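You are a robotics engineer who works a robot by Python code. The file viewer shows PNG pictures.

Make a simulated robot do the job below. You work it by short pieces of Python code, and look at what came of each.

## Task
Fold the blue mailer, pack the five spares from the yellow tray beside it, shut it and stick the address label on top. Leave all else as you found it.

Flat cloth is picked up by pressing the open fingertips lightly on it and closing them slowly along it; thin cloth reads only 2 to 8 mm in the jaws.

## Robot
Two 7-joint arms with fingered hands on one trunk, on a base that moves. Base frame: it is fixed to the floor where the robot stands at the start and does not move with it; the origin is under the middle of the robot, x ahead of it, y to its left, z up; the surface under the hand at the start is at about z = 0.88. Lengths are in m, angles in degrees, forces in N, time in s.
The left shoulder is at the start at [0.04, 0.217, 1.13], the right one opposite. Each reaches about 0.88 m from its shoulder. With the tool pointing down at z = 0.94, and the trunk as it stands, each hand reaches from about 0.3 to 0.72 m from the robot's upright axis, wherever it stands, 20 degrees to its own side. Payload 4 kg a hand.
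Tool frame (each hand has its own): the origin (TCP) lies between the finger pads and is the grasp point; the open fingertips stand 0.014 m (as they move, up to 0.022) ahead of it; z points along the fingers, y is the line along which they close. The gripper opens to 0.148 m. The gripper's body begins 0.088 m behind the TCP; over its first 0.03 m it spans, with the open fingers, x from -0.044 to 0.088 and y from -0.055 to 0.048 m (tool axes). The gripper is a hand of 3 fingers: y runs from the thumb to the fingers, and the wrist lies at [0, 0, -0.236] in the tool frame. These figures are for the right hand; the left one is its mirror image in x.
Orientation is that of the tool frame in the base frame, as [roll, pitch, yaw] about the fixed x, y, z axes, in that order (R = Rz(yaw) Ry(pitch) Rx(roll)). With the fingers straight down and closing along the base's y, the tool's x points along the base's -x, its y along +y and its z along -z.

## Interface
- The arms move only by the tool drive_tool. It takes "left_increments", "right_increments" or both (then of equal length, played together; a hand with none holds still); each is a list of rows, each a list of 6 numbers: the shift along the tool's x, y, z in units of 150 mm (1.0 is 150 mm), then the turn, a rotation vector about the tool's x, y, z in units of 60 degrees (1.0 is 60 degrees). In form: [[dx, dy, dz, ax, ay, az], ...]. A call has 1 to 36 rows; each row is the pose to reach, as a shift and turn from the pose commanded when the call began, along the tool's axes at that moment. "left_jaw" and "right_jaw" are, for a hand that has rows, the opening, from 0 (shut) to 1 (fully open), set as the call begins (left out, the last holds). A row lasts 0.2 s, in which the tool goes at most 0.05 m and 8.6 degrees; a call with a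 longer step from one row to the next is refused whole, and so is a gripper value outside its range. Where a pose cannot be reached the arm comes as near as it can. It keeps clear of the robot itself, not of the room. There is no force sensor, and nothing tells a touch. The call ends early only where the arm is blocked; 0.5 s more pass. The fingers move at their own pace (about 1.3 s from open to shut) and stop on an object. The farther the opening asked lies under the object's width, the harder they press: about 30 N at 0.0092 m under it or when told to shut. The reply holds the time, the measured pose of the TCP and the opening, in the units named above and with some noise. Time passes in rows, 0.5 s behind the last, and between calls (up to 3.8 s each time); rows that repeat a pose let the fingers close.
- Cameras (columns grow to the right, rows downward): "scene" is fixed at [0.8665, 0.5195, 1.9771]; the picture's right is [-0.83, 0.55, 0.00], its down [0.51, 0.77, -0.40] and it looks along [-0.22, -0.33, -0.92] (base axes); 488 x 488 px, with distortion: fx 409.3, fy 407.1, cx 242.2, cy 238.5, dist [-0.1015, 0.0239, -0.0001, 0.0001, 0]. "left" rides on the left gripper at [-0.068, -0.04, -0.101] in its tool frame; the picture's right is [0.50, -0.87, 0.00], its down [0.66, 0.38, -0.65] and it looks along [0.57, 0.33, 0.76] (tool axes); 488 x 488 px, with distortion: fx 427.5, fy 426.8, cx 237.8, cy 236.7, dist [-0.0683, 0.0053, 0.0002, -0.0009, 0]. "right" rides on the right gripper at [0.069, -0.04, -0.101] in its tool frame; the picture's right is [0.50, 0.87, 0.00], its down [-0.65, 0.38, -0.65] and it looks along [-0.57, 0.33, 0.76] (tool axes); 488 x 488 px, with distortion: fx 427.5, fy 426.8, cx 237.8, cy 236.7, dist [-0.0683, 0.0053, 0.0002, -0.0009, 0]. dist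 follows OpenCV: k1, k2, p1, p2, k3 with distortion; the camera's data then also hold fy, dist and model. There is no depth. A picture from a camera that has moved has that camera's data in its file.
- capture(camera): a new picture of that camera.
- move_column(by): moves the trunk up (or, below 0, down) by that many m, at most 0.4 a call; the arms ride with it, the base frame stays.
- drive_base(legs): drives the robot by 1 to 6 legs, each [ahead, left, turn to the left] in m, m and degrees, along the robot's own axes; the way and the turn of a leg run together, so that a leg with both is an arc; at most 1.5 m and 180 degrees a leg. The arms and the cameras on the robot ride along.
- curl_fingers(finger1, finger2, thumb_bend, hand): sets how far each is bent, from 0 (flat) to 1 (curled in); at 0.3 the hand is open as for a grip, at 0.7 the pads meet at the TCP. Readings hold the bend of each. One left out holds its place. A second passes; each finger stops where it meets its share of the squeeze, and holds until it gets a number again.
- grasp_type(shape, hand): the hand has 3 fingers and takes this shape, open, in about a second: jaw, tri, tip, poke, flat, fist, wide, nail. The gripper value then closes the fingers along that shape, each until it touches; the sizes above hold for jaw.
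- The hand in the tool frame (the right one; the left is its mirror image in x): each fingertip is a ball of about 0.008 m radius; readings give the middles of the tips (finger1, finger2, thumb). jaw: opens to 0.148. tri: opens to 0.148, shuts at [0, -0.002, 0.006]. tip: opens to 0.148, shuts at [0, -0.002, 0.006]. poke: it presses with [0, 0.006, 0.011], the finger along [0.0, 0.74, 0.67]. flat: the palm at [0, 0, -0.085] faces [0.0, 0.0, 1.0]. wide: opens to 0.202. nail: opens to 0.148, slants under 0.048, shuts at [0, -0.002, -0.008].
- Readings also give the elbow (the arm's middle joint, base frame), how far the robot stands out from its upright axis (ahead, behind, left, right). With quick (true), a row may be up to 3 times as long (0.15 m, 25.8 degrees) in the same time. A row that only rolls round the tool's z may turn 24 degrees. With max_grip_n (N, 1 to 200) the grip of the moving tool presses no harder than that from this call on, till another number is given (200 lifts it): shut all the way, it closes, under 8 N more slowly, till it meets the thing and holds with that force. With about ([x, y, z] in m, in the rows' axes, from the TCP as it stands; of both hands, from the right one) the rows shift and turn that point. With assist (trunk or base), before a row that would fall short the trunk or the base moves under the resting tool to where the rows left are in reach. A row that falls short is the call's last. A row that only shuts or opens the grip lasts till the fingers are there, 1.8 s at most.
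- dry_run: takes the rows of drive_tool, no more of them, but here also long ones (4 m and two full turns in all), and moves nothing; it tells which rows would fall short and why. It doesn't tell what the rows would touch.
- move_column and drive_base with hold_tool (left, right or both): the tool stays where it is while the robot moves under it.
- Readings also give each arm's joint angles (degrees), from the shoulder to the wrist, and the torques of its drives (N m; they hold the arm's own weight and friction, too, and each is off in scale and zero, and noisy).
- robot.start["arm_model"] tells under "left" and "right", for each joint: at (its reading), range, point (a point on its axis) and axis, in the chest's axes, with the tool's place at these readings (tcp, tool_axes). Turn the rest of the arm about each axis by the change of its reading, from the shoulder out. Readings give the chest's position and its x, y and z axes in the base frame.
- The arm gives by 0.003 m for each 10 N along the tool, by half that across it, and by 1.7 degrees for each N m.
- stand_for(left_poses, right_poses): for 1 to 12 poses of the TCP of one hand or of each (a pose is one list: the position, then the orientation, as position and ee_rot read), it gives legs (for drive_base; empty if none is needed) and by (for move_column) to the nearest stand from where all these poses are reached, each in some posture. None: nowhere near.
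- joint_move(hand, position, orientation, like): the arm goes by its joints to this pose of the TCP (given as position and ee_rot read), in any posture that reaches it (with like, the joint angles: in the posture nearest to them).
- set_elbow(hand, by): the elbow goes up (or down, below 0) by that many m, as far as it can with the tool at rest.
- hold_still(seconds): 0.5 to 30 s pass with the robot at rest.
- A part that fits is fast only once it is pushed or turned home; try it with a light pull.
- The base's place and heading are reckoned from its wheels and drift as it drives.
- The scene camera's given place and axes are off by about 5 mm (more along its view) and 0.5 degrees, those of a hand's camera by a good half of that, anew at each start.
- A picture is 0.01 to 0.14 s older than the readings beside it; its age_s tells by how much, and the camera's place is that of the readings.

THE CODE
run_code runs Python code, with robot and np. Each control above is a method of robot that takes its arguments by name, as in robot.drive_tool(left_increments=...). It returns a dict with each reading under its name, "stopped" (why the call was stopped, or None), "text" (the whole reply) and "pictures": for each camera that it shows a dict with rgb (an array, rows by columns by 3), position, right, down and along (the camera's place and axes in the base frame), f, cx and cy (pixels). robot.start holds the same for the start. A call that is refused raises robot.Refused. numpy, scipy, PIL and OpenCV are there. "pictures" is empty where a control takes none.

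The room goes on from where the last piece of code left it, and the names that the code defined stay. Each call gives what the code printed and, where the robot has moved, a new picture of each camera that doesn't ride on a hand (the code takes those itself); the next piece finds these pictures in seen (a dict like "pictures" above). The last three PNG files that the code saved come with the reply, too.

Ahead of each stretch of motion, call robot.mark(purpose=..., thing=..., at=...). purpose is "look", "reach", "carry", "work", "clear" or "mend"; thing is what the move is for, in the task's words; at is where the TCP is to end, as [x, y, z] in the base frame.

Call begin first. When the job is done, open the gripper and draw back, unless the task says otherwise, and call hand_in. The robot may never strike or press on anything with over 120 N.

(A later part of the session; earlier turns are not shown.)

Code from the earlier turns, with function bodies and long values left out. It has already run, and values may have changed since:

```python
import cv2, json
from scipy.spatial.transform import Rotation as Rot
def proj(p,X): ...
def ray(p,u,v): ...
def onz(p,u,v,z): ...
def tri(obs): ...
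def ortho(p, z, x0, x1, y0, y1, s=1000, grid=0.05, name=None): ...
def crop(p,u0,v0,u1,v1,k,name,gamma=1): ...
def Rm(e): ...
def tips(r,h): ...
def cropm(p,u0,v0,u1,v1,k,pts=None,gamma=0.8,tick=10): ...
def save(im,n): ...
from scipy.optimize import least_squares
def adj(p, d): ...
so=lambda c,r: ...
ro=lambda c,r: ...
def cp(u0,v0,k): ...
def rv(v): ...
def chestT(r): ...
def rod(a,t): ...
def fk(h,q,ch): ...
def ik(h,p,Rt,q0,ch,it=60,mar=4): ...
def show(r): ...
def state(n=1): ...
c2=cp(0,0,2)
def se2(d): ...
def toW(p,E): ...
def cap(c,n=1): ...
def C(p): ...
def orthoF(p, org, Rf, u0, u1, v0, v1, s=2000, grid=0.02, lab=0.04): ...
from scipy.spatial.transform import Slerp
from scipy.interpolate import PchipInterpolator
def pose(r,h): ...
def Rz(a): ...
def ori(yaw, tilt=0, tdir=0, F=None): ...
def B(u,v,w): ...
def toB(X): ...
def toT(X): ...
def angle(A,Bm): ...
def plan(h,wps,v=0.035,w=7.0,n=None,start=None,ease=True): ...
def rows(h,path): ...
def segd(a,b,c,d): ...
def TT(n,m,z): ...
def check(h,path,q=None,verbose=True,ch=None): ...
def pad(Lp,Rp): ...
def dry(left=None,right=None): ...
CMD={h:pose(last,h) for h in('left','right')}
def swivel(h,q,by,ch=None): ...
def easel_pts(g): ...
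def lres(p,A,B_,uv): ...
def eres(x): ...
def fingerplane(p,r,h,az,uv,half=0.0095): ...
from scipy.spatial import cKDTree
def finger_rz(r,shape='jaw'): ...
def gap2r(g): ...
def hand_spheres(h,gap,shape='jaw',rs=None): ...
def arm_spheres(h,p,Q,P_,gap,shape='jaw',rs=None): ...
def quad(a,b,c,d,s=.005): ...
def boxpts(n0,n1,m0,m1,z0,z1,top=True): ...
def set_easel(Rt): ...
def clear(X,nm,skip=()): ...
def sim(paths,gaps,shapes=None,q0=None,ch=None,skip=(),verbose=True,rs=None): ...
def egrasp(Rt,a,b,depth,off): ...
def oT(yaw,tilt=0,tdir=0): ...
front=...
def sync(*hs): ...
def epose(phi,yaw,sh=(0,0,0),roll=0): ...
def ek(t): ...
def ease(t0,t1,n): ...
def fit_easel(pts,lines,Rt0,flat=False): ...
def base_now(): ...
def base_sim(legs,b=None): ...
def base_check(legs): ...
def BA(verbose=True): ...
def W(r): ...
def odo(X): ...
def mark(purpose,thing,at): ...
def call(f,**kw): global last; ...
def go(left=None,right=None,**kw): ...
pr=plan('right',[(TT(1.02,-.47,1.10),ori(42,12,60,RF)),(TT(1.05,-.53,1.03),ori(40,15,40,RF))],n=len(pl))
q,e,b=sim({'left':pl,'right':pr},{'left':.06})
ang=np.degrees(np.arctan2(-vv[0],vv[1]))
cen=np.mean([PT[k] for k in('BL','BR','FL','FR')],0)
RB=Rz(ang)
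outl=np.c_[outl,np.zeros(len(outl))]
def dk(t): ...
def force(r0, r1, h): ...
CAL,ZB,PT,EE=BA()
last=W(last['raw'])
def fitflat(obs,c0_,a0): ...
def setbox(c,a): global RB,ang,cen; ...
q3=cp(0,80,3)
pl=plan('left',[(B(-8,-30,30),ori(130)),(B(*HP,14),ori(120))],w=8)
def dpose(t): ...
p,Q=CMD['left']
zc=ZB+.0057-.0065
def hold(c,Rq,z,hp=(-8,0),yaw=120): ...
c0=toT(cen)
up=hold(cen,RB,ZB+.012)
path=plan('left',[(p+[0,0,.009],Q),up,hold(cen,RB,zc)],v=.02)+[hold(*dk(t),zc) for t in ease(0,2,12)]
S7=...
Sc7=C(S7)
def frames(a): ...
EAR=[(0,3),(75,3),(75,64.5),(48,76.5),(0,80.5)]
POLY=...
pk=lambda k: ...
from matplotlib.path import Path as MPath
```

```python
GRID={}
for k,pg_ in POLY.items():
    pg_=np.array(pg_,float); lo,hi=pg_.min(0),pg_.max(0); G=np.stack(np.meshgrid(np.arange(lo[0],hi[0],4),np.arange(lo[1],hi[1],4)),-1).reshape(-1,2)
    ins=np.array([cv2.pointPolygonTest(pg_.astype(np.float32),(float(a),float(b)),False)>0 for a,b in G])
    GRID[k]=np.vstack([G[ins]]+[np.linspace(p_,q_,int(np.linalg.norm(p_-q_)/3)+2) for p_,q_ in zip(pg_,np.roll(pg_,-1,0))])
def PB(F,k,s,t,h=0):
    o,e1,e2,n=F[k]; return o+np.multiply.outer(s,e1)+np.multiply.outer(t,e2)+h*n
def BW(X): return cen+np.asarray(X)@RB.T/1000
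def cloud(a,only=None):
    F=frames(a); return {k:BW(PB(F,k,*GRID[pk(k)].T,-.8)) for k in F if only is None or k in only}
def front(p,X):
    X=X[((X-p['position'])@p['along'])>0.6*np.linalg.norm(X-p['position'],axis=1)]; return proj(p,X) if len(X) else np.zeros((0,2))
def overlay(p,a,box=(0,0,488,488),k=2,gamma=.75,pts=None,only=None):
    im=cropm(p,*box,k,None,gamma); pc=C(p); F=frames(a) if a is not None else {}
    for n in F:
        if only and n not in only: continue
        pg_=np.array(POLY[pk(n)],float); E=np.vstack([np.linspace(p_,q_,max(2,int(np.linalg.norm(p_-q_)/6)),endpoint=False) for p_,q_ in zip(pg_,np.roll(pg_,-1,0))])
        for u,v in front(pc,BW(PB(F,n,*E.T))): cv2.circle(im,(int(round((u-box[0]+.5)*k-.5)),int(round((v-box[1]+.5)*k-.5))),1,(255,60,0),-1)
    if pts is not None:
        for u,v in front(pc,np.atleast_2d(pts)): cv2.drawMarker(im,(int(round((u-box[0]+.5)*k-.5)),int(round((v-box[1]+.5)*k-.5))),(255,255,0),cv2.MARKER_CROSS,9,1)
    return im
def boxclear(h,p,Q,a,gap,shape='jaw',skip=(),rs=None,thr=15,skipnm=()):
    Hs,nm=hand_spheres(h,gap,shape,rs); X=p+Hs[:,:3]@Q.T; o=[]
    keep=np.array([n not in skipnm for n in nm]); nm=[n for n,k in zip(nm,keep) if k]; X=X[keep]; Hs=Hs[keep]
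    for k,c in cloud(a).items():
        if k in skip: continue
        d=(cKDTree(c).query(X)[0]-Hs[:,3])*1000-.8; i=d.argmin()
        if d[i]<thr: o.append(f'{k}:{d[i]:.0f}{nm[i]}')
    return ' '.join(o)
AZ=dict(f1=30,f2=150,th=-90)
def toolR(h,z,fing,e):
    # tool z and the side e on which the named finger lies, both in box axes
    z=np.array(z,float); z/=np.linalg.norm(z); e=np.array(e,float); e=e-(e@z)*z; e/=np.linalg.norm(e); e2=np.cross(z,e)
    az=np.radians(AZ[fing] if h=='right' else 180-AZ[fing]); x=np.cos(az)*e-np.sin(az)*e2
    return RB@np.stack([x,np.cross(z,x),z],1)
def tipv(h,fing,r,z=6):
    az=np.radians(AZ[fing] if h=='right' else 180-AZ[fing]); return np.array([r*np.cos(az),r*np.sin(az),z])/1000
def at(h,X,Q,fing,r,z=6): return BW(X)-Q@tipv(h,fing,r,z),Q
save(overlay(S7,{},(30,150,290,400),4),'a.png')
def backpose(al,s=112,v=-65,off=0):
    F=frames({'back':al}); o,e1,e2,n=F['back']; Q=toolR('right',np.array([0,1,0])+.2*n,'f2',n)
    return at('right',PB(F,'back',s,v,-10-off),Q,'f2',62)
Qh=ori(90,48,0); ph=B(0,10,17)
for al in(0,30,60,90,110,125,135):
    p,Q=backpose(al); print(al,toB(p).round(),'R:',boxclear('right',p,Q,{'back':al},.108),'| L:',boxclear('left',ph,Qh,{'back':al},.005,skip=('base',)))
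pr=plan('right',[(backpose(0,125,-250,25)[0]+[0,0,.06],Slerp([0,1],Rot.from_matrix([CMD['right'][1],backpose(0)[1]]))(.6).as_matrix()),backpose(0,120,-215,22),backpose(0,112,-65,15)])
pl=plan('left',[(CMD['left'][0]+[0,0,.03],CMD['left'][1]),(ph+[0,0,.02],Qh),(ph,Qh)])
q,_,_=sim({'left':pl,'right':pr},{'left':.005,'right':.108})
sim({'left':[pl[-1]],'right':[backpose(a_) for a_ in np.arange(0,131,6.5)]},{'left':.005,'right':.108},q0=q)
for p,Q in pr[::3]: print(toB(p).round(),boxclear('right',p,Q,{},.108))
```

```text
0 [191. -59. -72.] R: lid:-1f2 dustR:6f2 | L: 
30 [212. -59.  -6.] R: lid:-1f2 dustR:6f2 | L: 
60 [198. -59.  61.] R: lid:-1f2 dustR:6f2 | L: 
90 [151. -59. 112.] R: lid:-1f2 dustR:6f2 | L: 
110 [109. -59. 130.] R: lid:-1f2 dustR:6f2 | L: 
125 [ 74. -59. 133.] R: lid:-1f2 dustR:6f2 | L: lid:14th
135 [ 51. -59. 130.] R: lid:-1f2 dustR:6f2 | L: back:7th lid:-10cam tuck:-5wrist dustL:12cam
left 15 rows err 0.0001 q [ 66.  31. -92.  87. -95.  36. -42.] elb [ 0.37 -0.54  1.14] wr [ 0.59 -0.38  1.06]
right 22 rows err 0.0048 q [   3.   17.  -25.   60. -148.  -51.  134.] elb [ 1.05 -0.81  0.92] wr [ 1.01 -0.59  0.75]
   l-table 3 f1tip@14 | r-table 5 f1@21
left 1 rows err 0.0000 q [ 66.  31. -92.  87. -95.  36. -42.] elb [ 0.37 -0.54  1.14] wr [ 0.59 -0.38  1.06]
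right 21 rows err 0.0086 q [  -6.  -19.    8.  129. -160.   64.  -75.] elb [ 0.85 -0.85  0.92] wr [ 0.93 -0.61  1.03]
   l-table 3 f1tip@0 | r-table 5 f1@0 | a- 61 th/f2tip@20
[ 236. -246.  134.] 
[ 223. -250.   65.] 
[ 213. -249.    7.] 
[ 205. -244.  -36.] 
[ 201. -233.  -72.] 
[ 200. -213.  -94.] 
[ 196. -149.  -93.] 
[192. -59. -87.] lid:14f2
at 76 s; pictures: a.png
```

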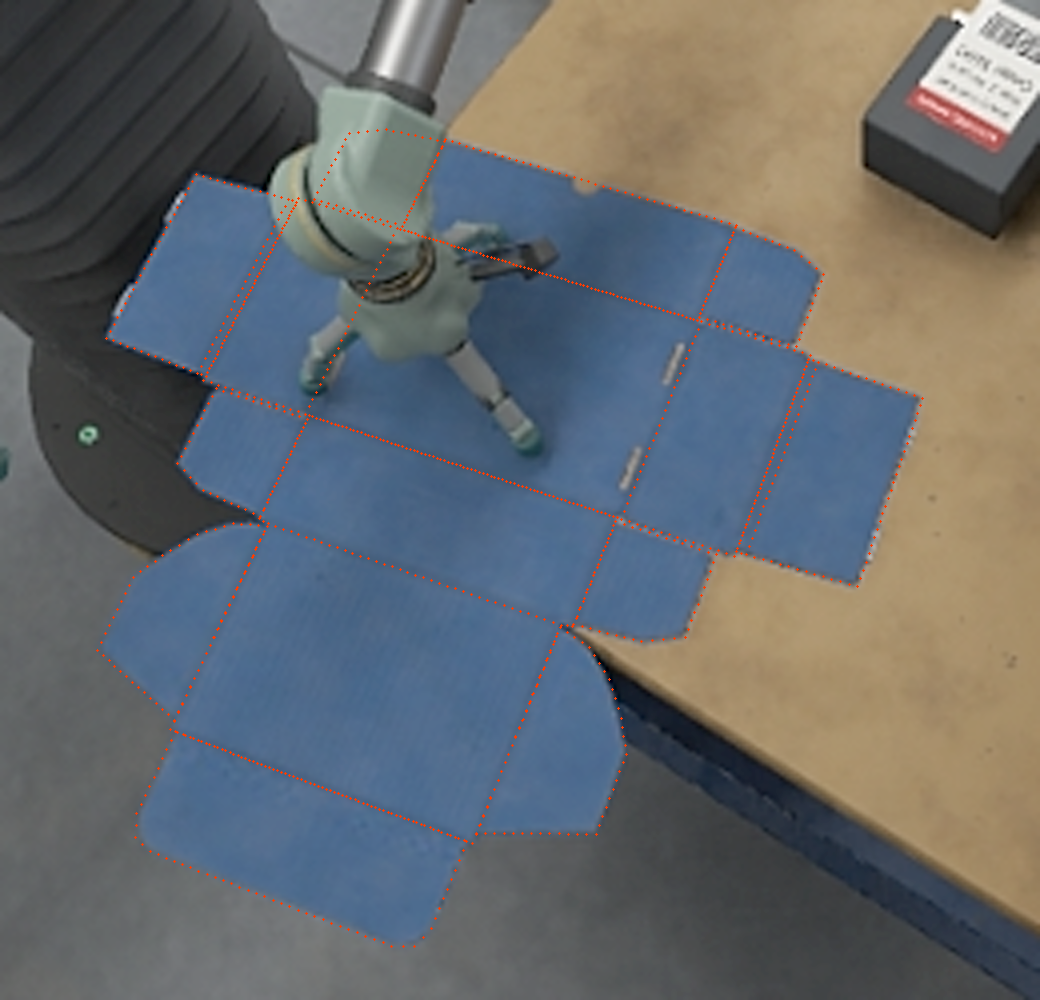

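```python
def touch(h,Q,a,k,s,t,gap,fing,off=0,shape='jaw',side=-1,rs=None,only=None):
    # pose with the named fingertip over (s,t) of panel k and the hand just touching the panel's outer (-1) or inner (+1) face
    F=frames(a); o,e1,e2,n=F[k]; Hs,nm=hand_spheres(h,gap,shape,rs); X=(Hs[:,:3]@Q.T)@RB*1000; i=nm.index(fing+'tip')
    m=np.array([(x.endswith('tip') or x in('f1','f2','th')) if only is None else x in only for x in nm])
    d=((X-X[i])@(-side*n)+Hs[:,3]*1000)[m].max()
    tip=PB(F,k,s,t,side*(d+off)-(1.7 if side<0 else 0)); return BW(tip-X[i]),Q
def backpose(al,off=0,v=None):
    f=np.interp(al,[0,60,125],[0,.45,1]); z=np.array([-.35,.93,.12])*(1-f)+f*np.array([-.72,.62,-.3])
    Q=toolR('right',z,'f2',np.array([0,0,1.])*(1-f)+f*np.array([-.25,-.3,1]))
    return touch('right',Q,{'back':al},'back',np.interp(al,[0,60,125],[128,120,125]),-60 if v is None else v,.09,'f2',off)
for al in(0,20,40,60,90,110,125):
    p,Q=backpose(al); print(al,toB(p).round(),'R:',boxclear('right',p,Q,{'back':al},.09))
p0_=backpose(0,20,-215)
pr=plan('right',[(p0_[0]+RB@[.03,-.025,.06],Slerp([0,1],Rot.from_matrix([CMD['right'][1],p0_[1]]))(.7).as_matrix()),p0_,backpose(0,14)],v=.045,w=8)
pl=plan('left',[(CMD['left'][0]+[0,0,.03],CMD['left'][1]),(ph+[0,0,.02],Qh),(ph+[0,0,.004],Qh)],n=len(pr))
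q,_,_=sim({'left':pl,'right':pr},{'left':.005,'right':.09})
arc=[backpose(a_) for a_ in np.arange(0,126,7)]
sim({'left':[pl[-1]],'right':arc},{'left':.005,'right':.09},q0=q)
for p,Q in pr[::2]: print(toB(p).round(),boxclear('right',p,Q,{},.09))
dry(pl,pr); dry(right=[pr[6],pr[12],pr[-1]]+arc)
```

```text
0 [207. -60. -68.] R: lid:0f2 dustR:1f2
20 [205. -61. -22.] R: lid:0f2 dustR:4f2
40 [188. -63.  17.] R: lid:0f2 dustR:9f2
60 [161. -63.  46.] R: lid:0f2tip
90 [117. -62.  72.] R: back:0f1tip lid:7f2tip ebR:14f1
110 [ 97. -60.  81.] R: back:0f1tip
125 [ 78. -58.  85.] R: back:0f1tip
left 17 rows err 0.0001 q [ 66.  31. -92.  87. -95.  36. -41.] elb [ 0.37 -0.54  1.14] wr [ 0.59 -0.38  1.06]
right 17 rows err 0.0001 q [  12.   30.  -38.   55. -157.  -57.  160.] elb [ 1.13 -0.76  0.96] wr [ 1.11 -0.55  0.77]
   l-table 4 f1tip@0 | r-table 33 f1tip@16
left 1 rows err 0.0000 q [ 66.  31. -92.  87. -95.  36. -41.] elb [ 0.37 -0.54  1.14] wr [ 0.59 -0.38  1.06]
right 18 rows err 0.0001 q [  58.   56.  -93.  107. -160.   -9.  144.] elb [ 1.25 -0.66  1.15] wr [ 1.05 -0.5   1.03]
   l-table 7 f1tip@0 | r-table 9 f1tip@8
[ 239. -244.  135.] 
[ 239. -243.   90.] 
[ 239. -242.   48.] 
[ 238. -241.    8.] 
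[ 237. -239.  -29.] 
[ 224. -229.  -72.] 
[ 203. -207.  -88.] 
[ 201. -133.  -86.] 
[207. -60. -82.] lid:14f2 dustR:15f2
DRY: ok
DRY: ok
at 76 s; pictures: scene
```

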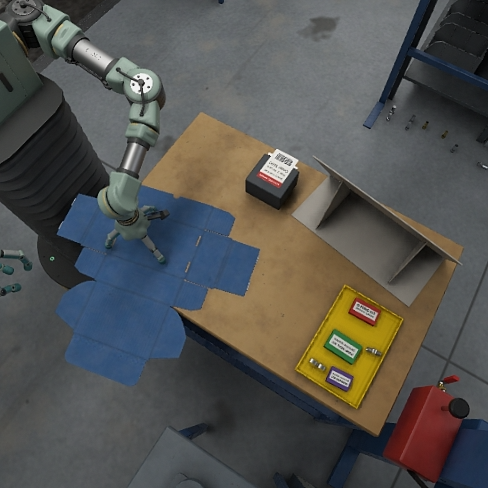

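```python
ph=B(0,10,14)
pl=plan('left',[(CMD['left'][0]+[0,0,.035],CMD['left'][1]),(ph+[0,0,.025],Qh),(ph,Qh)],n=len(pr))
mark('reach','back wall and lid of the blue mailer',pr[-1][0])
r=go(pl,pr,left_jaw=.025,right_jaw=.61); print(toB(tips(r,'left')).round(1),toB(tips(r,'right')).round(1),r['left_joint torques'])
S8=cap('scene',2); save(overlay(S8,{},(0,130,290,420),3),'a.png')
```

```text
Traceback (most recent call last):
  File "code46", line 5, in <module>
    r=go(pl,pr,left_jaw=.025,right_jaw=.61); print(toB(tips(r,'left')).round(1),toB(tips(r,'right')).round(1),r['left_joint torques'])
  File "code33", line 56, in go
    r=call('drive_tool',**kw)
  File "code33", line 49, in call
    last=W(getattr(robot,f)(**kw)); LOG.append(last)
           ~~~~~~~~~~~~~~~~^^^^^^
Refused: row 16 steps farther than a row can; nothing moved
at 76 s; pictures: scene
```

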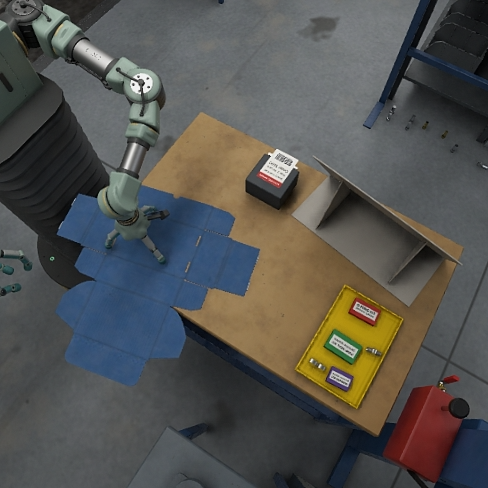

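```python
_plan=plan
def steps(h,path,start=None):
    A=[start or CMD[h]]+list(path); return max(np.linalg.norm(a[0]-b[0]) for a,b in zip(A[:-1],A[1:])),max(angle(a[1],b[1]) for a,b in zip(A[:-1],A[1:]))
def plan(h,wps,v=0.038,w=7.3,n=None,start=None,ease=True):
    pa=_plan(h,wps,v,w,n,start,ease)
    while True:
        d,a=steps(h,pa,start)
        if d<.0485 and a<8.4: return pa
        pa=_plan(h,wps,v,w,len(pa)+1,start,ease)
pr=plan('right',[(p0_[0]+RB@[.03,-.025,.06],Slerp([0,1],Rot.from_matrix([CMD['right'][1],p0_[1]]))(.7).as_matrix()),p0_,backpose(0,14)])
pl=plan('left',[(CMD['left'][0]+[0,0,.035],CMD['left'][1]),(ph+[0,0,.025],Qh),(ph,Qh)],n=len(pr))
r=go(pl,pr,left_jaw=.025,right_jaw=.61); print(len(pr),toB(tips(r,'left')).round(1),toB(tips(r,'right')).round(1),r['left_joint torques'])
S8=cap('scene',2); save(overlay(S8,{},(0,130,290,420),3),'a.png')
```

```text
left B [-2.6 11.4 15.7] err [-2.6  1.4  1.7] ang 0.3 gap 0.0061 q [ 65.  31. -89.  88. -97.  37. -42.] elbT [ 0.37 -0.54  1.13]
right B [206.5 -58.2 -80.7] err [-0.8  1.3  1.3] ang 0.2 gap 0.0895 q [  6.  15.  -0.  56. -59.  64. -27.] elbT [ 1.05 -0.78  0.92]
19 [[-0.3 20.2  9.3]
 [-1.4  2.9  9.6]
 [ 8.9 11.4 19.9]] [[ 161.4  -65.6 -106.9]
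 [ 206.4  -58.7  -27.2]
 [ 246.3  -33.4 -106.4]] [14.29, 0.76, 4.62, 2.13, 0.0, -0.02, 0.04]
at 82 s; pictures: scene, a.png
```

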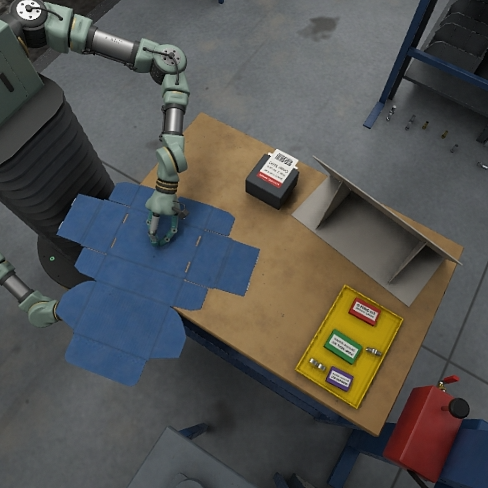

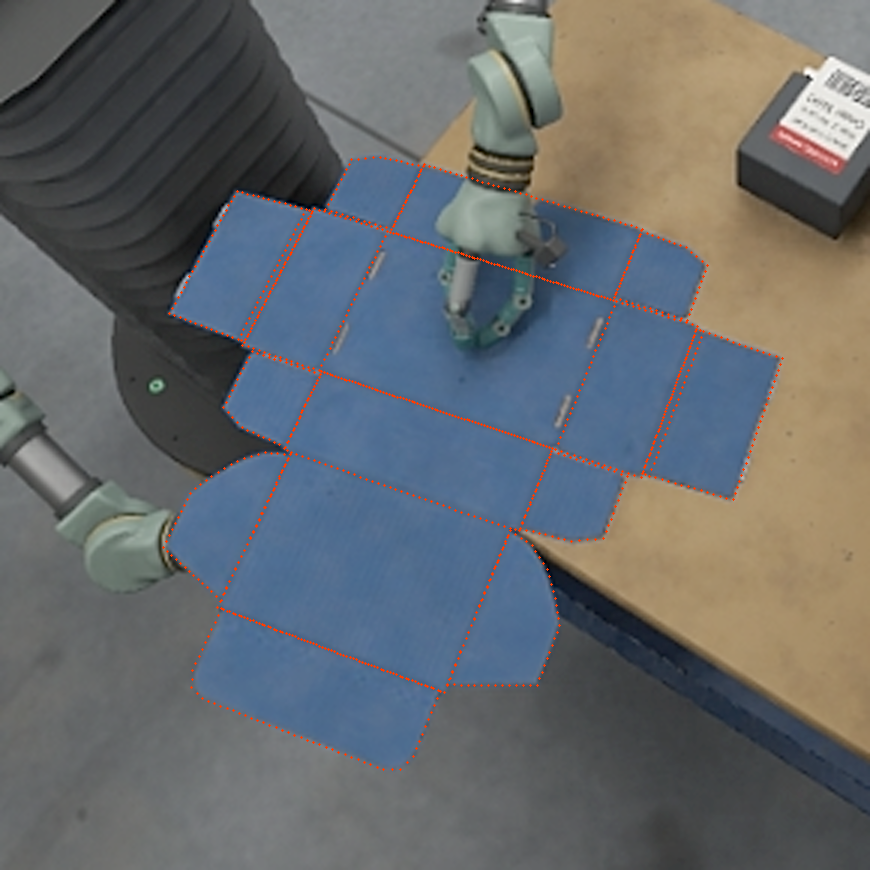

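```python
ph=B(0,10,10.5); sync('right')
arc=[backpose(0,6)]+[backpose(a_) for a_ in ease(0,122,16)]; print(steps('right',arc))
sim({'left':[(ph,Qh)],'right':arc},{'left':.005,'right':.09})
if dry([(ph,Qh)],arc):
    mark('work','back wall of the blue mailer',arc[-1][0])
    r=go([(ph,Qh)],arc); print(r['left_joint torques'],r['right_joint torques'])
    S8=cap('scene',2); save(overlay(S8,{'back':122},(0,130,290,420),3),'a.png')
    R8=cap('right',2); save(overlay(R8,{'back':122}),'b.png')
```

```text
(np.float64(0.01895389596418705), np.float64(3.3329402486516178))
left 1 rows err 0.0000 q [ 64.  31. -90.  87. -97.  37. -42.] elb [ 0.37 -0.54  1.13] wr [ 0.59 -0.38  1.05]
right 17 rows err 0.0000 q [ 22.  45. -38. 107. -95.  38.  40.] elb [ 1.2  -0.73  1.03] wr [ 1.05 -0.5   1.04]
   l-table -4 f1tip@0 | r-table 9 f1tip@8
DRY: ok
left B [-2.5 11.2 17. ] err [-2.5  1.2  6.5] ang 0.6 gap 0.0059 q [ 65.  31. -89.  88. -97.  37. -42.] elbT [ 0.37 -0.54  1.13]
right B [ 85.9 -60.   84.3] err [ 4.2 -1.5 -0.2] ang 0.7 gap 0.0895 q [ 21.  44. -34. 107. -97.  42.  39.] elbT [ 1.2  -0.73  1.02]
[10.57, 0.82, 1.08, 0.14, -0.57, 0.61, 0.0] [9.15, 4.98, 3.48, 8.69, 0.89, -0.04, 0.18]
at 86 s; pictures: scene, a.png, b.png
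```

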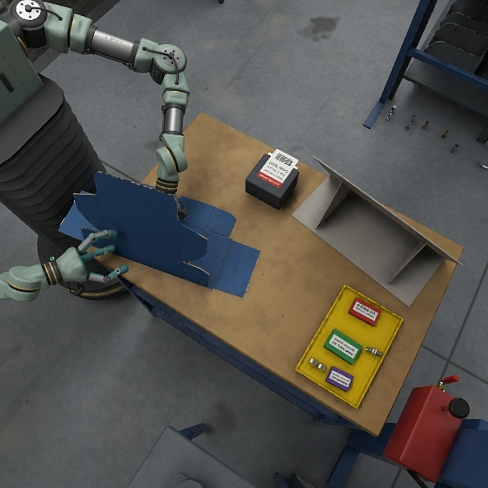

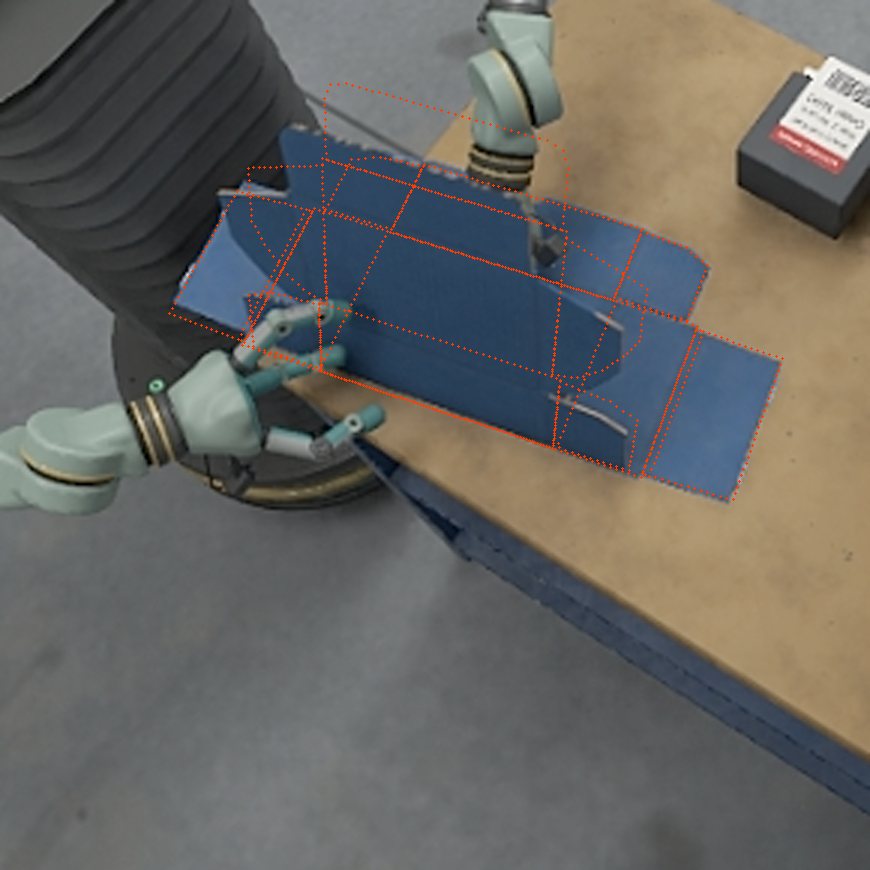

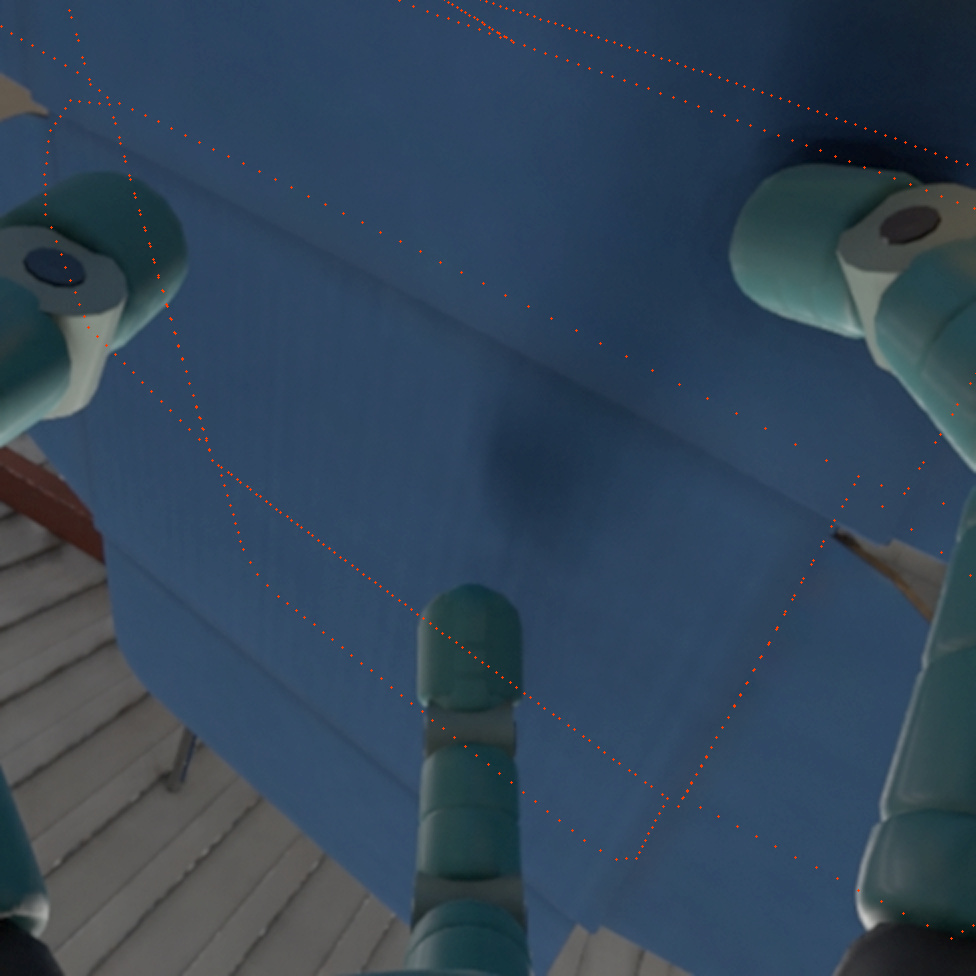

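```python
ANG={}
def fitbox(obs,free,a0=None,pose_=True,lines=(),apply=True):
    a0=dict(ANG if a0 is None else a0); c_,an=cen.copy(),ang
    def mk(x):
        a=dict(a0); a.update({k:x[3+i] for i,k in enumerate(free)}); return a
    def f(x):
        F=frames(mk(x)); Rq=Rz(an+x[2]); cc=c_+[x[0]/1000,x[1]/1000,0]; w=lambda k,s,t: cc+Rq@PB(F,k,s,t,-.8)/1000
        r=[proj(C(p),w(k,s,t))-uv for k,s,t,p,uv in obs]+[[lres(C(p),w(k,*a_),w(k,*b_),uv)] for k,a_,b_,p,uv in lines]
        return np.concatenate(r+[x[:3]*(0.02 if pose_ else 10),(x[3:]-[a0.get(k,0) for k in free])*.01])
    s=least_squares(f,[0,0,0]+[a0.get(k,0) for k in free]); a=mk(s.x); n=2*len(obs)+len(lines)
    print('res',f(s.x)[:n].round(1),'shift B',(RB.T@[s.x[0],s.x[1],0]).round(1)[:2],'turn %.2f'%s.x[2],{k:round(a[k],1) for k in free})
    if apply:
        if pose_: setbox(c_+[s.x[0]/1000,s.x[1]/1000,0],an+s.x[2])
        ANG.update(a)
    return a
k3=cp(0,130,3)
fitbox([('inL',80,-73,S8,k3(781,361)),('inL',80,73,S8,k3(732,502)),('dustR',74,122,S8,k3(219,192)),('dustL',74,122,S8,k3(623,329)),('ebL',75,64.5,S8,k3(627,433)),('lid',0,-112,R8,c2(835,533)),('lid',0,112,R8,c2(47,113)),('lid',154,-110,R8,c2(595,930))],['back','lid'],{'back':112},apply=False)
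path=[backpose(a_) for a_ in ease(122,66,7)]
r=go(right=path); print(r['left_joint torques'],r['right_joint torques'])
S9=cap('scene',2); save(overlay(S9,{'back':90},(0,130,290,420),3),'a.png')
R9=cap('right',2); save(overlay(R9,{'back':90}),'b.png')
```

```text
res [-0.7  0.8 -1.3  0.7 -0.2 -0.2  0.8 -2.   0.   0.2  0.2  1.1  0.7 -0.7
 -1.6 -0.6] shift B [ 1.5 -1.8] turn -0.75 {'back': np.float64(110.9), 'lid': np.float64(-0.5)}
right B [153.4 -62.8  53.5] err [ 1.5  0.5 -0.3] ang 0.2 gap 0.0903 q [  4.  36. -17. 100. -77.  36.  23.] elbT [ 1.17 -0.8   0.97]
[10.76, 0.84, 1.57, 0.11, -0.32, 0.61, 0.0] [6.47, 8.21, 3.84, 7.06, 0.44, -0.26, -0.06]
at 88 s; pictures: scene, a.png, b.png
```

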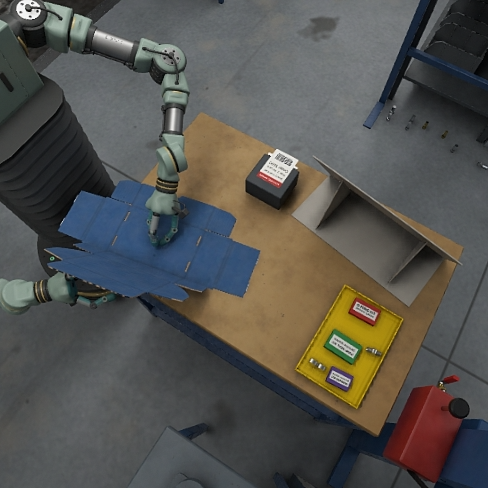

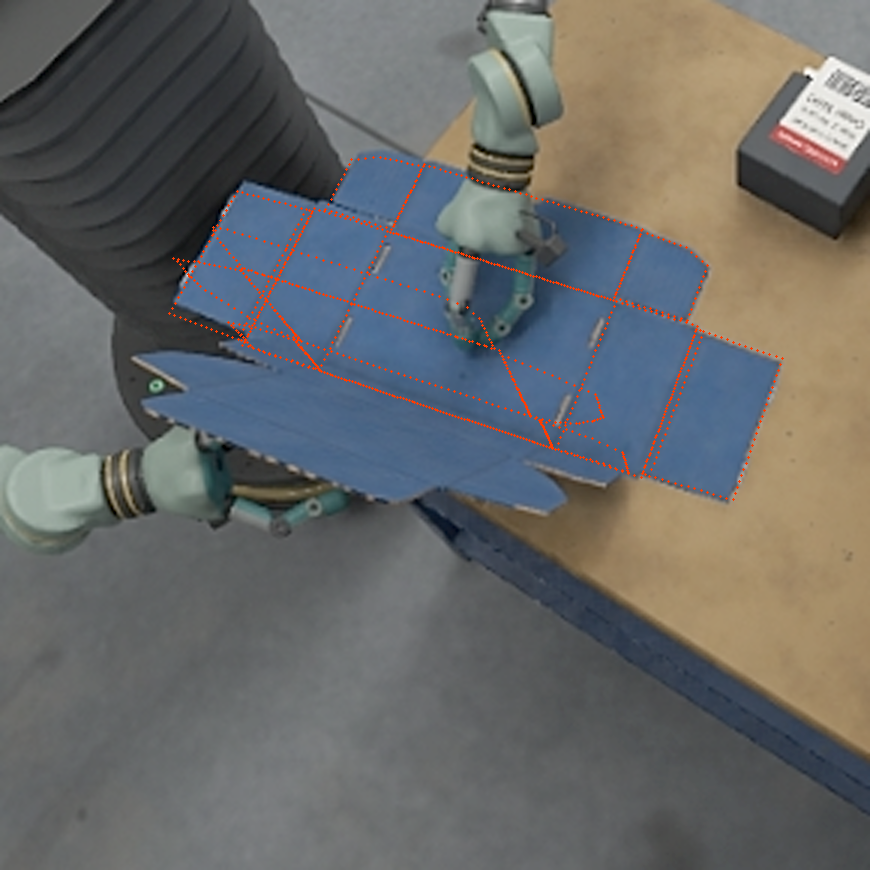

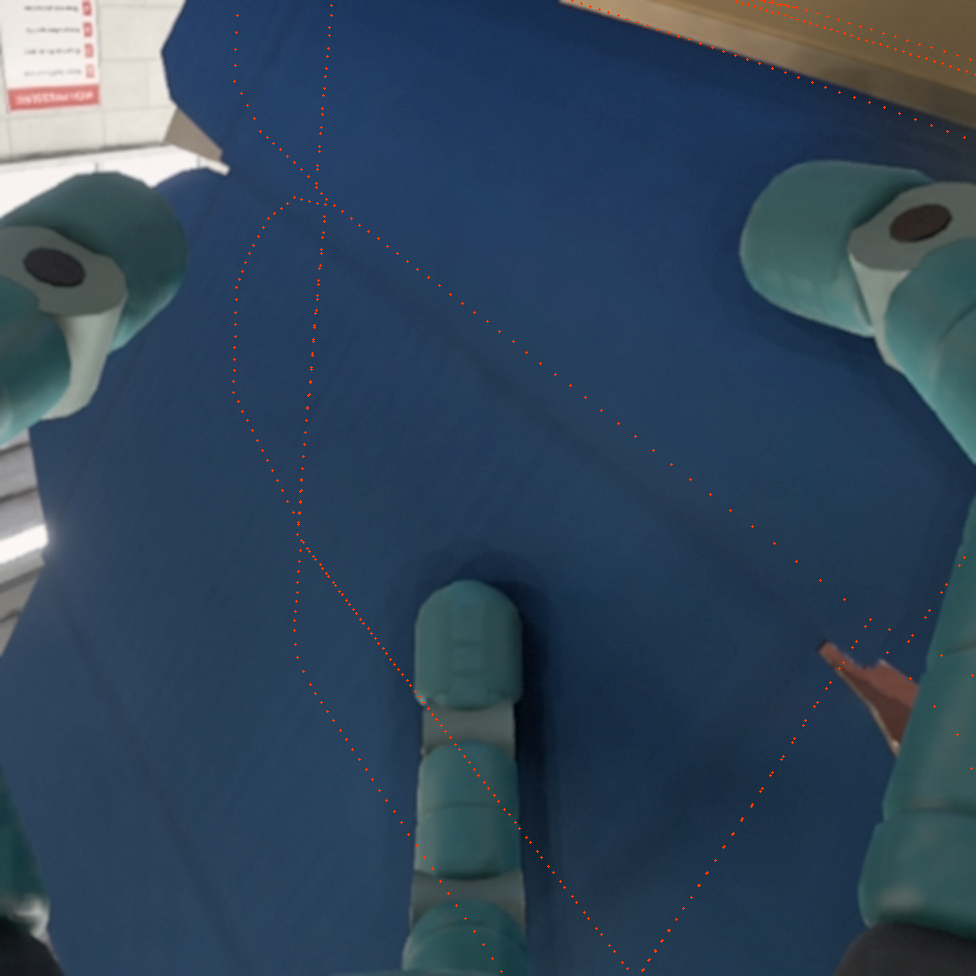

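```python
fitbox([('inL',80,-73,S9,k3(781,361)),('inL',80,73,S9,k3(732,502)),('inR',80,-73,S9,k3(243,182)),('inR',80,73,S9,k3(174,304)),('dustR',74,122,S9,k3(133,357)),('lid',0,-112,R9,c2(822,648)),('lid',0,112,R9,c2(227,169))],['back','lid'],{'back':63})
path=[backpose(a_) for a_ in ease(66,30,6)]
sim({'right':path},{})
r=go(right=path); print(r['left_joint torques'],r['right_joint torques'])
S9=cap('scene',2); save(overlay(S9,{'back':50},(0,130,290,420),3),'a.png')
R9=cap('right',2); save(overlay(R9,{'back':50}),'b.png')
```

```text
res [ 0.4 -0.9 -0.9 -1.4  0.5 -1.2  0.1 -1.8 -0.6 -0.1 -0.5  0.1 -0.3  1. ] shift B [-8.2 -1.5] turn -1.51 {'back': np.float64(58.8), 'lid': np.float64(5.3)}
box T [ 0.7515 -0.352   0.8821] yaw T 12.17
right 6 rows err 0.0000 q [ -1.  24.  -5.  86. -66.  44.   1.] elb [ 1.11 -0.83  0.93] wr [ 1.11 -0.56  0.87]
   r-table 2 f1tip@1
right B [201.  -62.4  -2.5] err [ 2.8 -0.3 -1.1] ang 0.2 gap 0.0906 q [ -1.  24.  -5.  86. -66.  44.   1.] elbT [ 1.11 -0.83  0.94]
[10.7, 0.89, 1.31, 0.71, -0.4, 0.77, -0.03] [6.19, 6.81, 2.63, 7.01, 0.51, 0.42, -0.13]
at 90 s; pictures: scene, a.png, b.png
```

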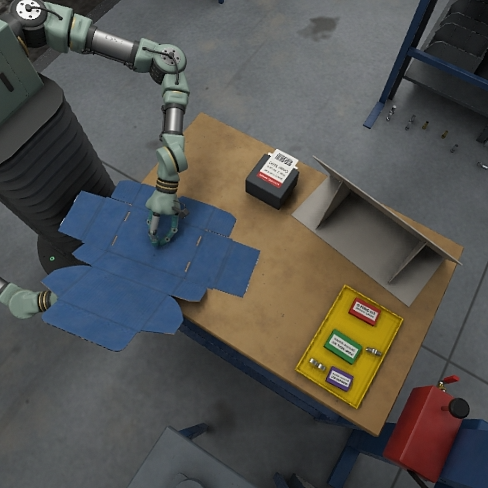

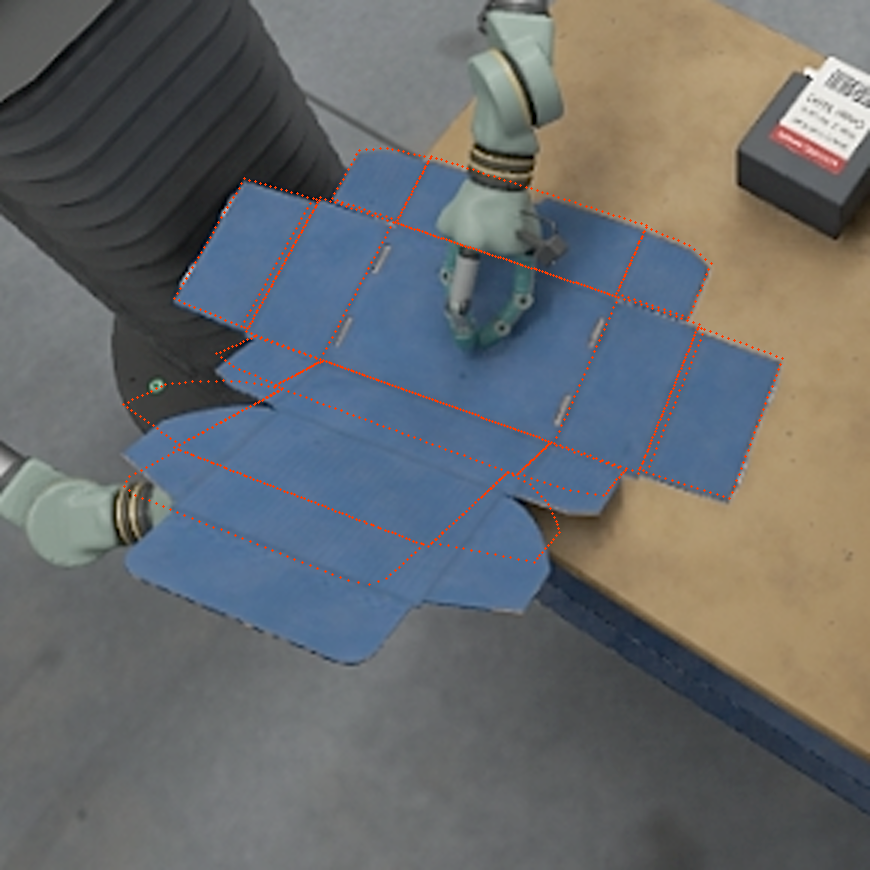

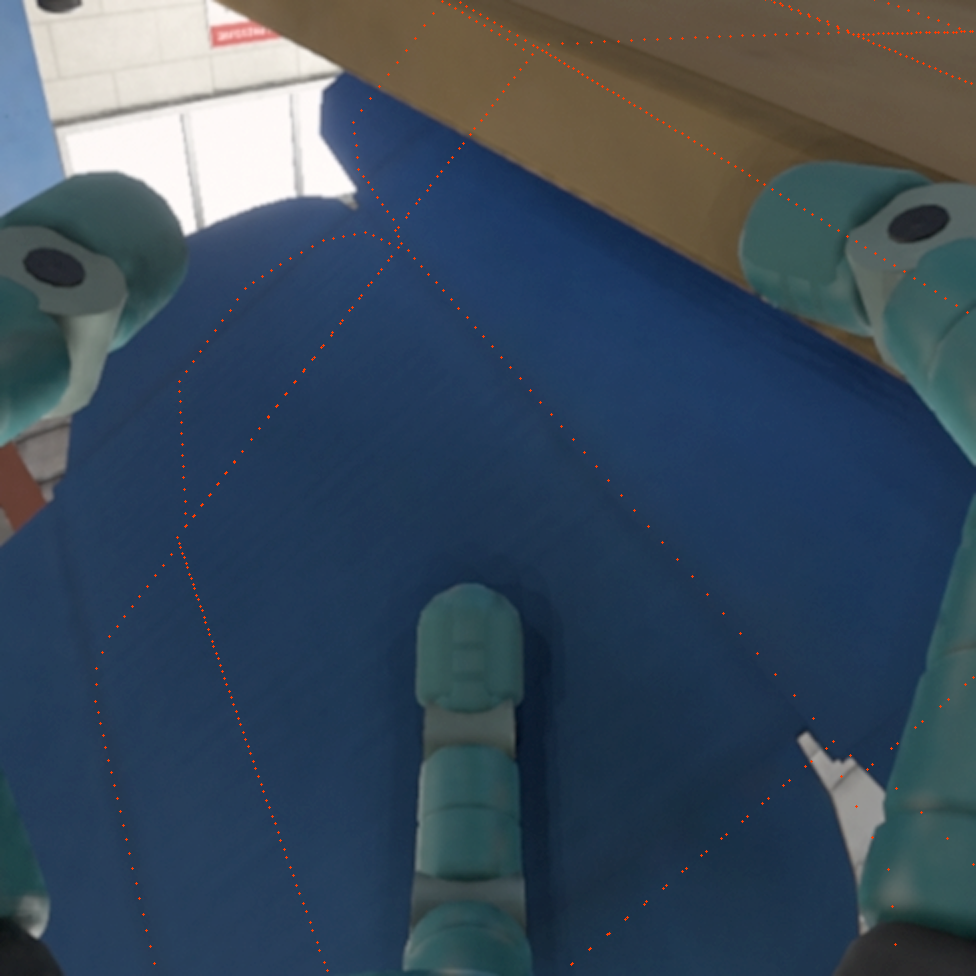

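```python
a=fitbox([('inL',80,-73,S9,k3(781,361)),('inL',80,73,S9,k3(732,502)),('inR',80,-73,S9,k3(243,182)),('inR',80,73,S9,k3(174,304)),('outR',-6.5,-42.5,S9,k3(381,259)),('outR',-6.5,42.5,S9,k3(344,332)),('outL',-6.5,-42.5,S9,k3(597,332)),('outL',-6.5,42.5,S9,k3(563,411)),
 ('dustR',74,122,S9,k3(124,456)),('dustL',74,122,S9,k3(526,612)),('ebL',75,64.5,S9,k3(601,513)),('ebR',75,64.5,S9,k3(216,372)),('lid',0,-112,R9,c2(803,735)),('lid',0,112,R9,c2(357,207)),('lid',154,112,S9,k3(418,606))],['back','lid'],{'back':30})
p,Q=pose(last,'right'); print(boxclear('right',p,Q,ANG,.09))
save(overlay(S9,ANG,(0,130,290,420),4),'a.png'); save(cropm(R9,150,250,488,488,3,gamma=.5),'b.png')
```

```text
res [-0.1 -0.2 -1.4 -0.6  0.  -0.7 -0.4 -1.2 -0.  -0.9 -0.5 -0.7 -0.3 -0.8
 -0.5 -1.1 -1.3 -0.4 -1.4  0.4 -1.   0.1 -0.7 -0.3 -0.9 -1.   0.2  0.8
 -0.3 -0.1] shift B [ 2.3 -0.5] turn -0.05 {'back': np.float64(35.4), 'lid': np.float64(2.0)}
box T [ 0.7539 -0.352   0.8821] yaw T 12.12
lid:15f2
at 90 s; pictures: a.png, b.png
```

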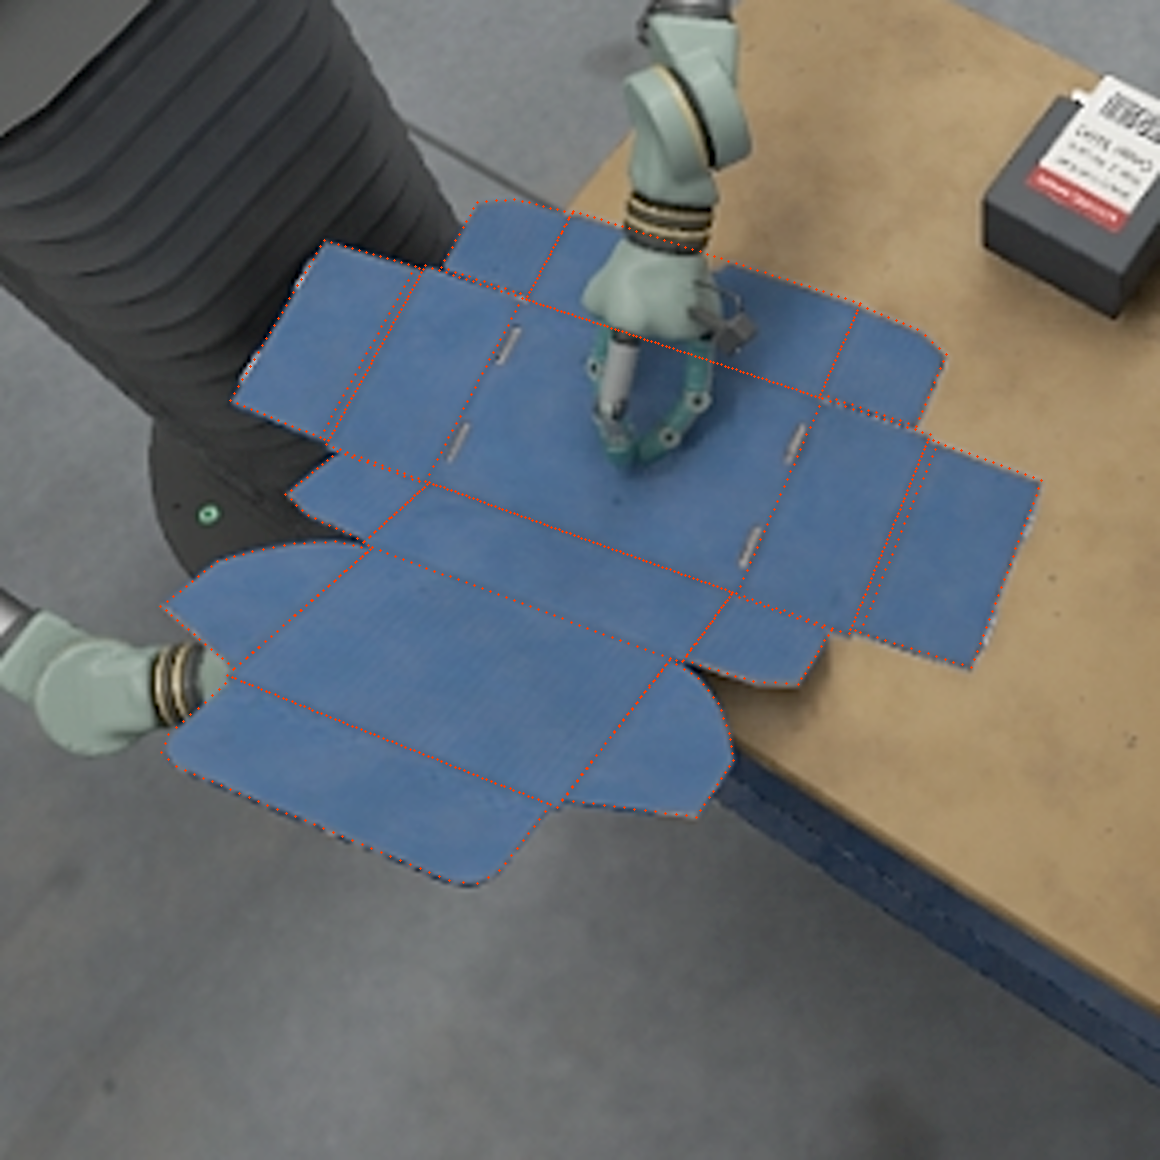

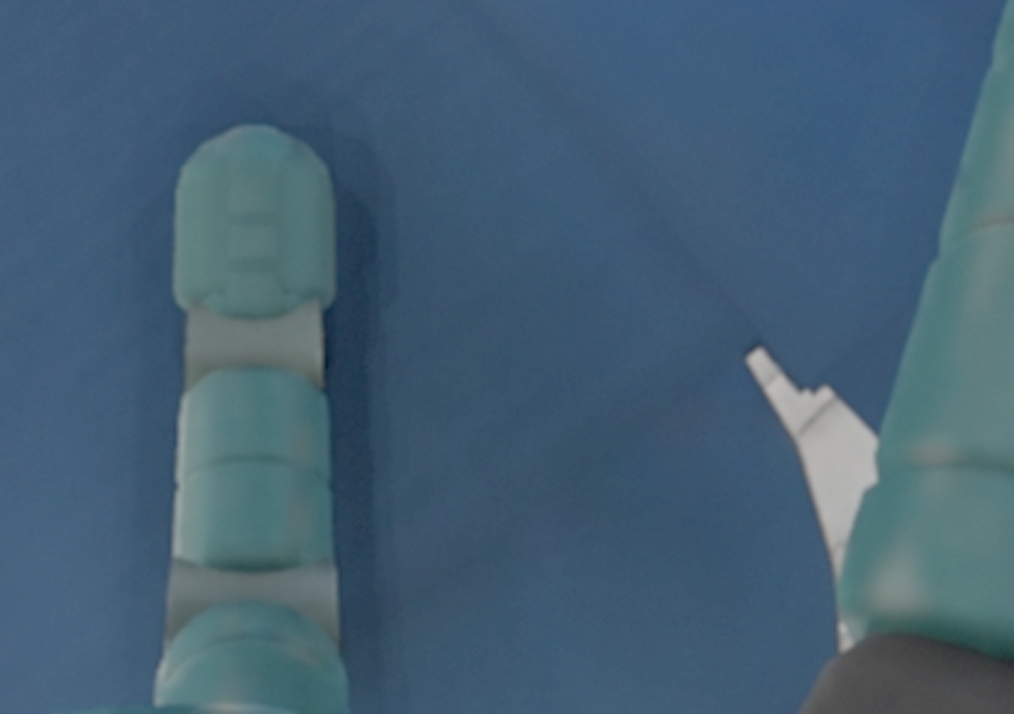

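```python
def backpose2(al,off=0,s=68,v=-35):
    A=[35,60,90,130,165]; Z=np.array([[-.6,.75,.27],[-.7,.68,.05],[-.75,.6,-.27],[-.56,.45,-.7],[-.36,.3,-.89]]); z=PchipInterpolator(A,Z)(al)
    Q=toolR('right',z,'f2',[-.5,-.45,1] if al>90 else np.array([0,0,1])+np.array([-.5,-.45,0])*(al-35)/55)
    return touch('right',Q,{'back':al},'back',s,v,.004,'f1',off,only=('f1tip','f2tip','thtip'))
ph=B(-45,10,10.5); Qh=ori(90,50,0)
for al in(35,45,60,90,110,130,145,160):
    p,Q=backpose2(al); a={'back':al,'lid':min(0,132-al)}; print(al,toB(p).round(),'R:',boxclear('right',p,Q,a,.004),'| L:',boxclear('left',ph+[0,0,.006],Qh,a,.005,skip=('base',)))
sync('right')
pl=plan('left',[(CMD['left'][0]+[0,0,.012],CMD['left'][1]),(ph+[0,0,.012],Qh),(ph,Qh)],v=.016)
pr=plan('right',[(backpose2(35,25)[0]+RB@[.012,0,0],backpose2(35)[1]),backpose2(35,8)],n=len(pl))
q,_,_=sim({'left':pl,'right':pr},{'right':np.linspace(.09,.004,5)})
arc=[backpose2(a_) for a_ in ease(35,160,18)]; print(steps('right',arc,pr[-1]))
sim({'left':[pl[-1]],'right':arc},{'right':.004},q0=q)
for i,(p,Q) in enumerate(pr): print(toB(p).round(),boxclear('right',p,Q,ANG,max(.004,.09-.02*i)))
```

```text
35 [156. -35.  29.] R: back:0f2 lid:-2f2 | L: front:11f2
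45 [149. -35.  42.] R: back:0f2tip lid:-1f2 | L: front:11f2
60 [136. -35.  58.] R: back:0f2tip lid:-1f2 | L: front:11f2
90 [ 99. -34.  78.] R: back:0f2tip lid:0f2tip | L: front:11f2
110 [ 71. -32.  79.] R: back:0f2tip lid:0f2tip | L: front:11f2
130 [ 44. -31.  70.] R: back:0f2tip lid:0f2tip | L: front:11f2
145 [ 28. -30.  58.] R: back:0f1tip lid:1f2tip | L: front:11f2
160 [ 16. -30.  42.] R: back:0f1tip lid:1f2tip | L: front:11f2 lid:-3th tuck:5cam dustL:15cam
left 7 rows err 0.0001 q [ 61.  38. -86.  89. -89.  38. -55.] elb [ 0.33 -0.57  1.12] wr [ 0.53 -0.39  1.04]
right 7 rows err 0.0000 q [ 10.  19.  -8.  67. -60.  70. -16.] elb [ 1.08 -0.76  0.93] wr [ 1.09 -0.5   0.84]
   l-table -4 f1tip@6 | r-table 12 f1@6
(np.float64(0.013230619605177874), np.float64(6.546603354363267))
left 1 rows err 0.0001 q [ 61.  38. -86.  89. -89.  38. -55.] elb [ 0.33 -0.57  1.12] wr [ 0.53 -0.39  1.04]
right 18 rows err 0.0000 q [  55.   30.  -67.  105. -144.   84.   50.] elb [ 1.12 -0.58  1.09] wr [ 0.88 -0.44  1.13]
   l-table -4 f1tip@0 | r-table 14 f1@0 | a- 40 th/f2@17
[200. -59.  -2.] 
[200. -53.  -1.] 
[197. -47.   1.] 
[191. -42.   4.] 
[183. -36.   8.] 
[169. -34.  17.] 
[160. -35.  22.] back:8f2 lid:7f2
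at 90 s; pictures: none, as the robot has not moved
```

```python
_bp=backpose2
backpose2=lambda al,off=0,s=58,v=-35: _bp(al,off,s,v)
pr=plan('right',[(backpose2(35,25)[0]+RB@[.012,0,0],backpose2(35)[1]),backpose2(35,8)],n=len(pl))
arc=[backpose2(a_) for a_ in ease(35,160,17)]
sim({'left':pl,'right':pr+arc},{'right':np.linspace(.09,.004,5)})
if dry(pl,pr+arc):
    mark('work','back wall of the blue mailer',arc[-1][0])
    r=go(pl,pr+arc+[arc[-1]]*5,right_jaw=.025); print(r['left_joint torques'],r['right_joint torques'],toB(tips(r,'right')).round())
    S10=cap('scene',2); save(overlay(S10,{'back':160,'lid':-28},(0,130,290,420),3),'a.png')
    L10=cap('left',2); save(overlay(L10,{'back':160,'lid':-28}),'b.png')
    R10=cap('right',2); save(overlay(R10,{'back':160,'lid':-28}),'c.png')
```

```text
left 7 rows err 0.0001 q [ 61.  38. -86.  89. -89.  38. -55.] elb [ 0.33 -0.57  1.12] wr [ 0.53 -0.39  1.04]
right 24 rows err 0.0001 q [  55.   31.  -66.  104. -143.   83.   49.] elb [ 1.13 -0.58  1.09] wr [ 0.89 -0.43  1.13]
   l-table -4 f1tip@6 | r-table 3 f1@6 | a- 46 th/f2@23
DRY: ok
left B [-45.3   9.2  17.9] err [-0.3 -0.8  7.4] ang 0.6 gap 0.0058 q [ 61.  38. -86.  90. -89.  38. -55.] elbT [ 0.33 -0.57  1.13]
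right B [ 33.  -27.5  52.6] err [ 7.7  2.5 13.6] ang 1.1 gap 0.0034 q [  55.   31.  -64.  106. -144.   85.   48.] elbT [ 1.13 -0.58  1.09]
[9.65, 2.17, 0.31, 0.39, -0.74, 0.79, -0.04] [4.56, -5.22, -1.52, 2.66, 1.26, -0.21, -0.06] [[ 36. -32.  43.]
 [ 24. -28.  51.]
 [ 36. -16.  50.]]
at 97 s; pictures: scene, a.png, b.png, c.png
```

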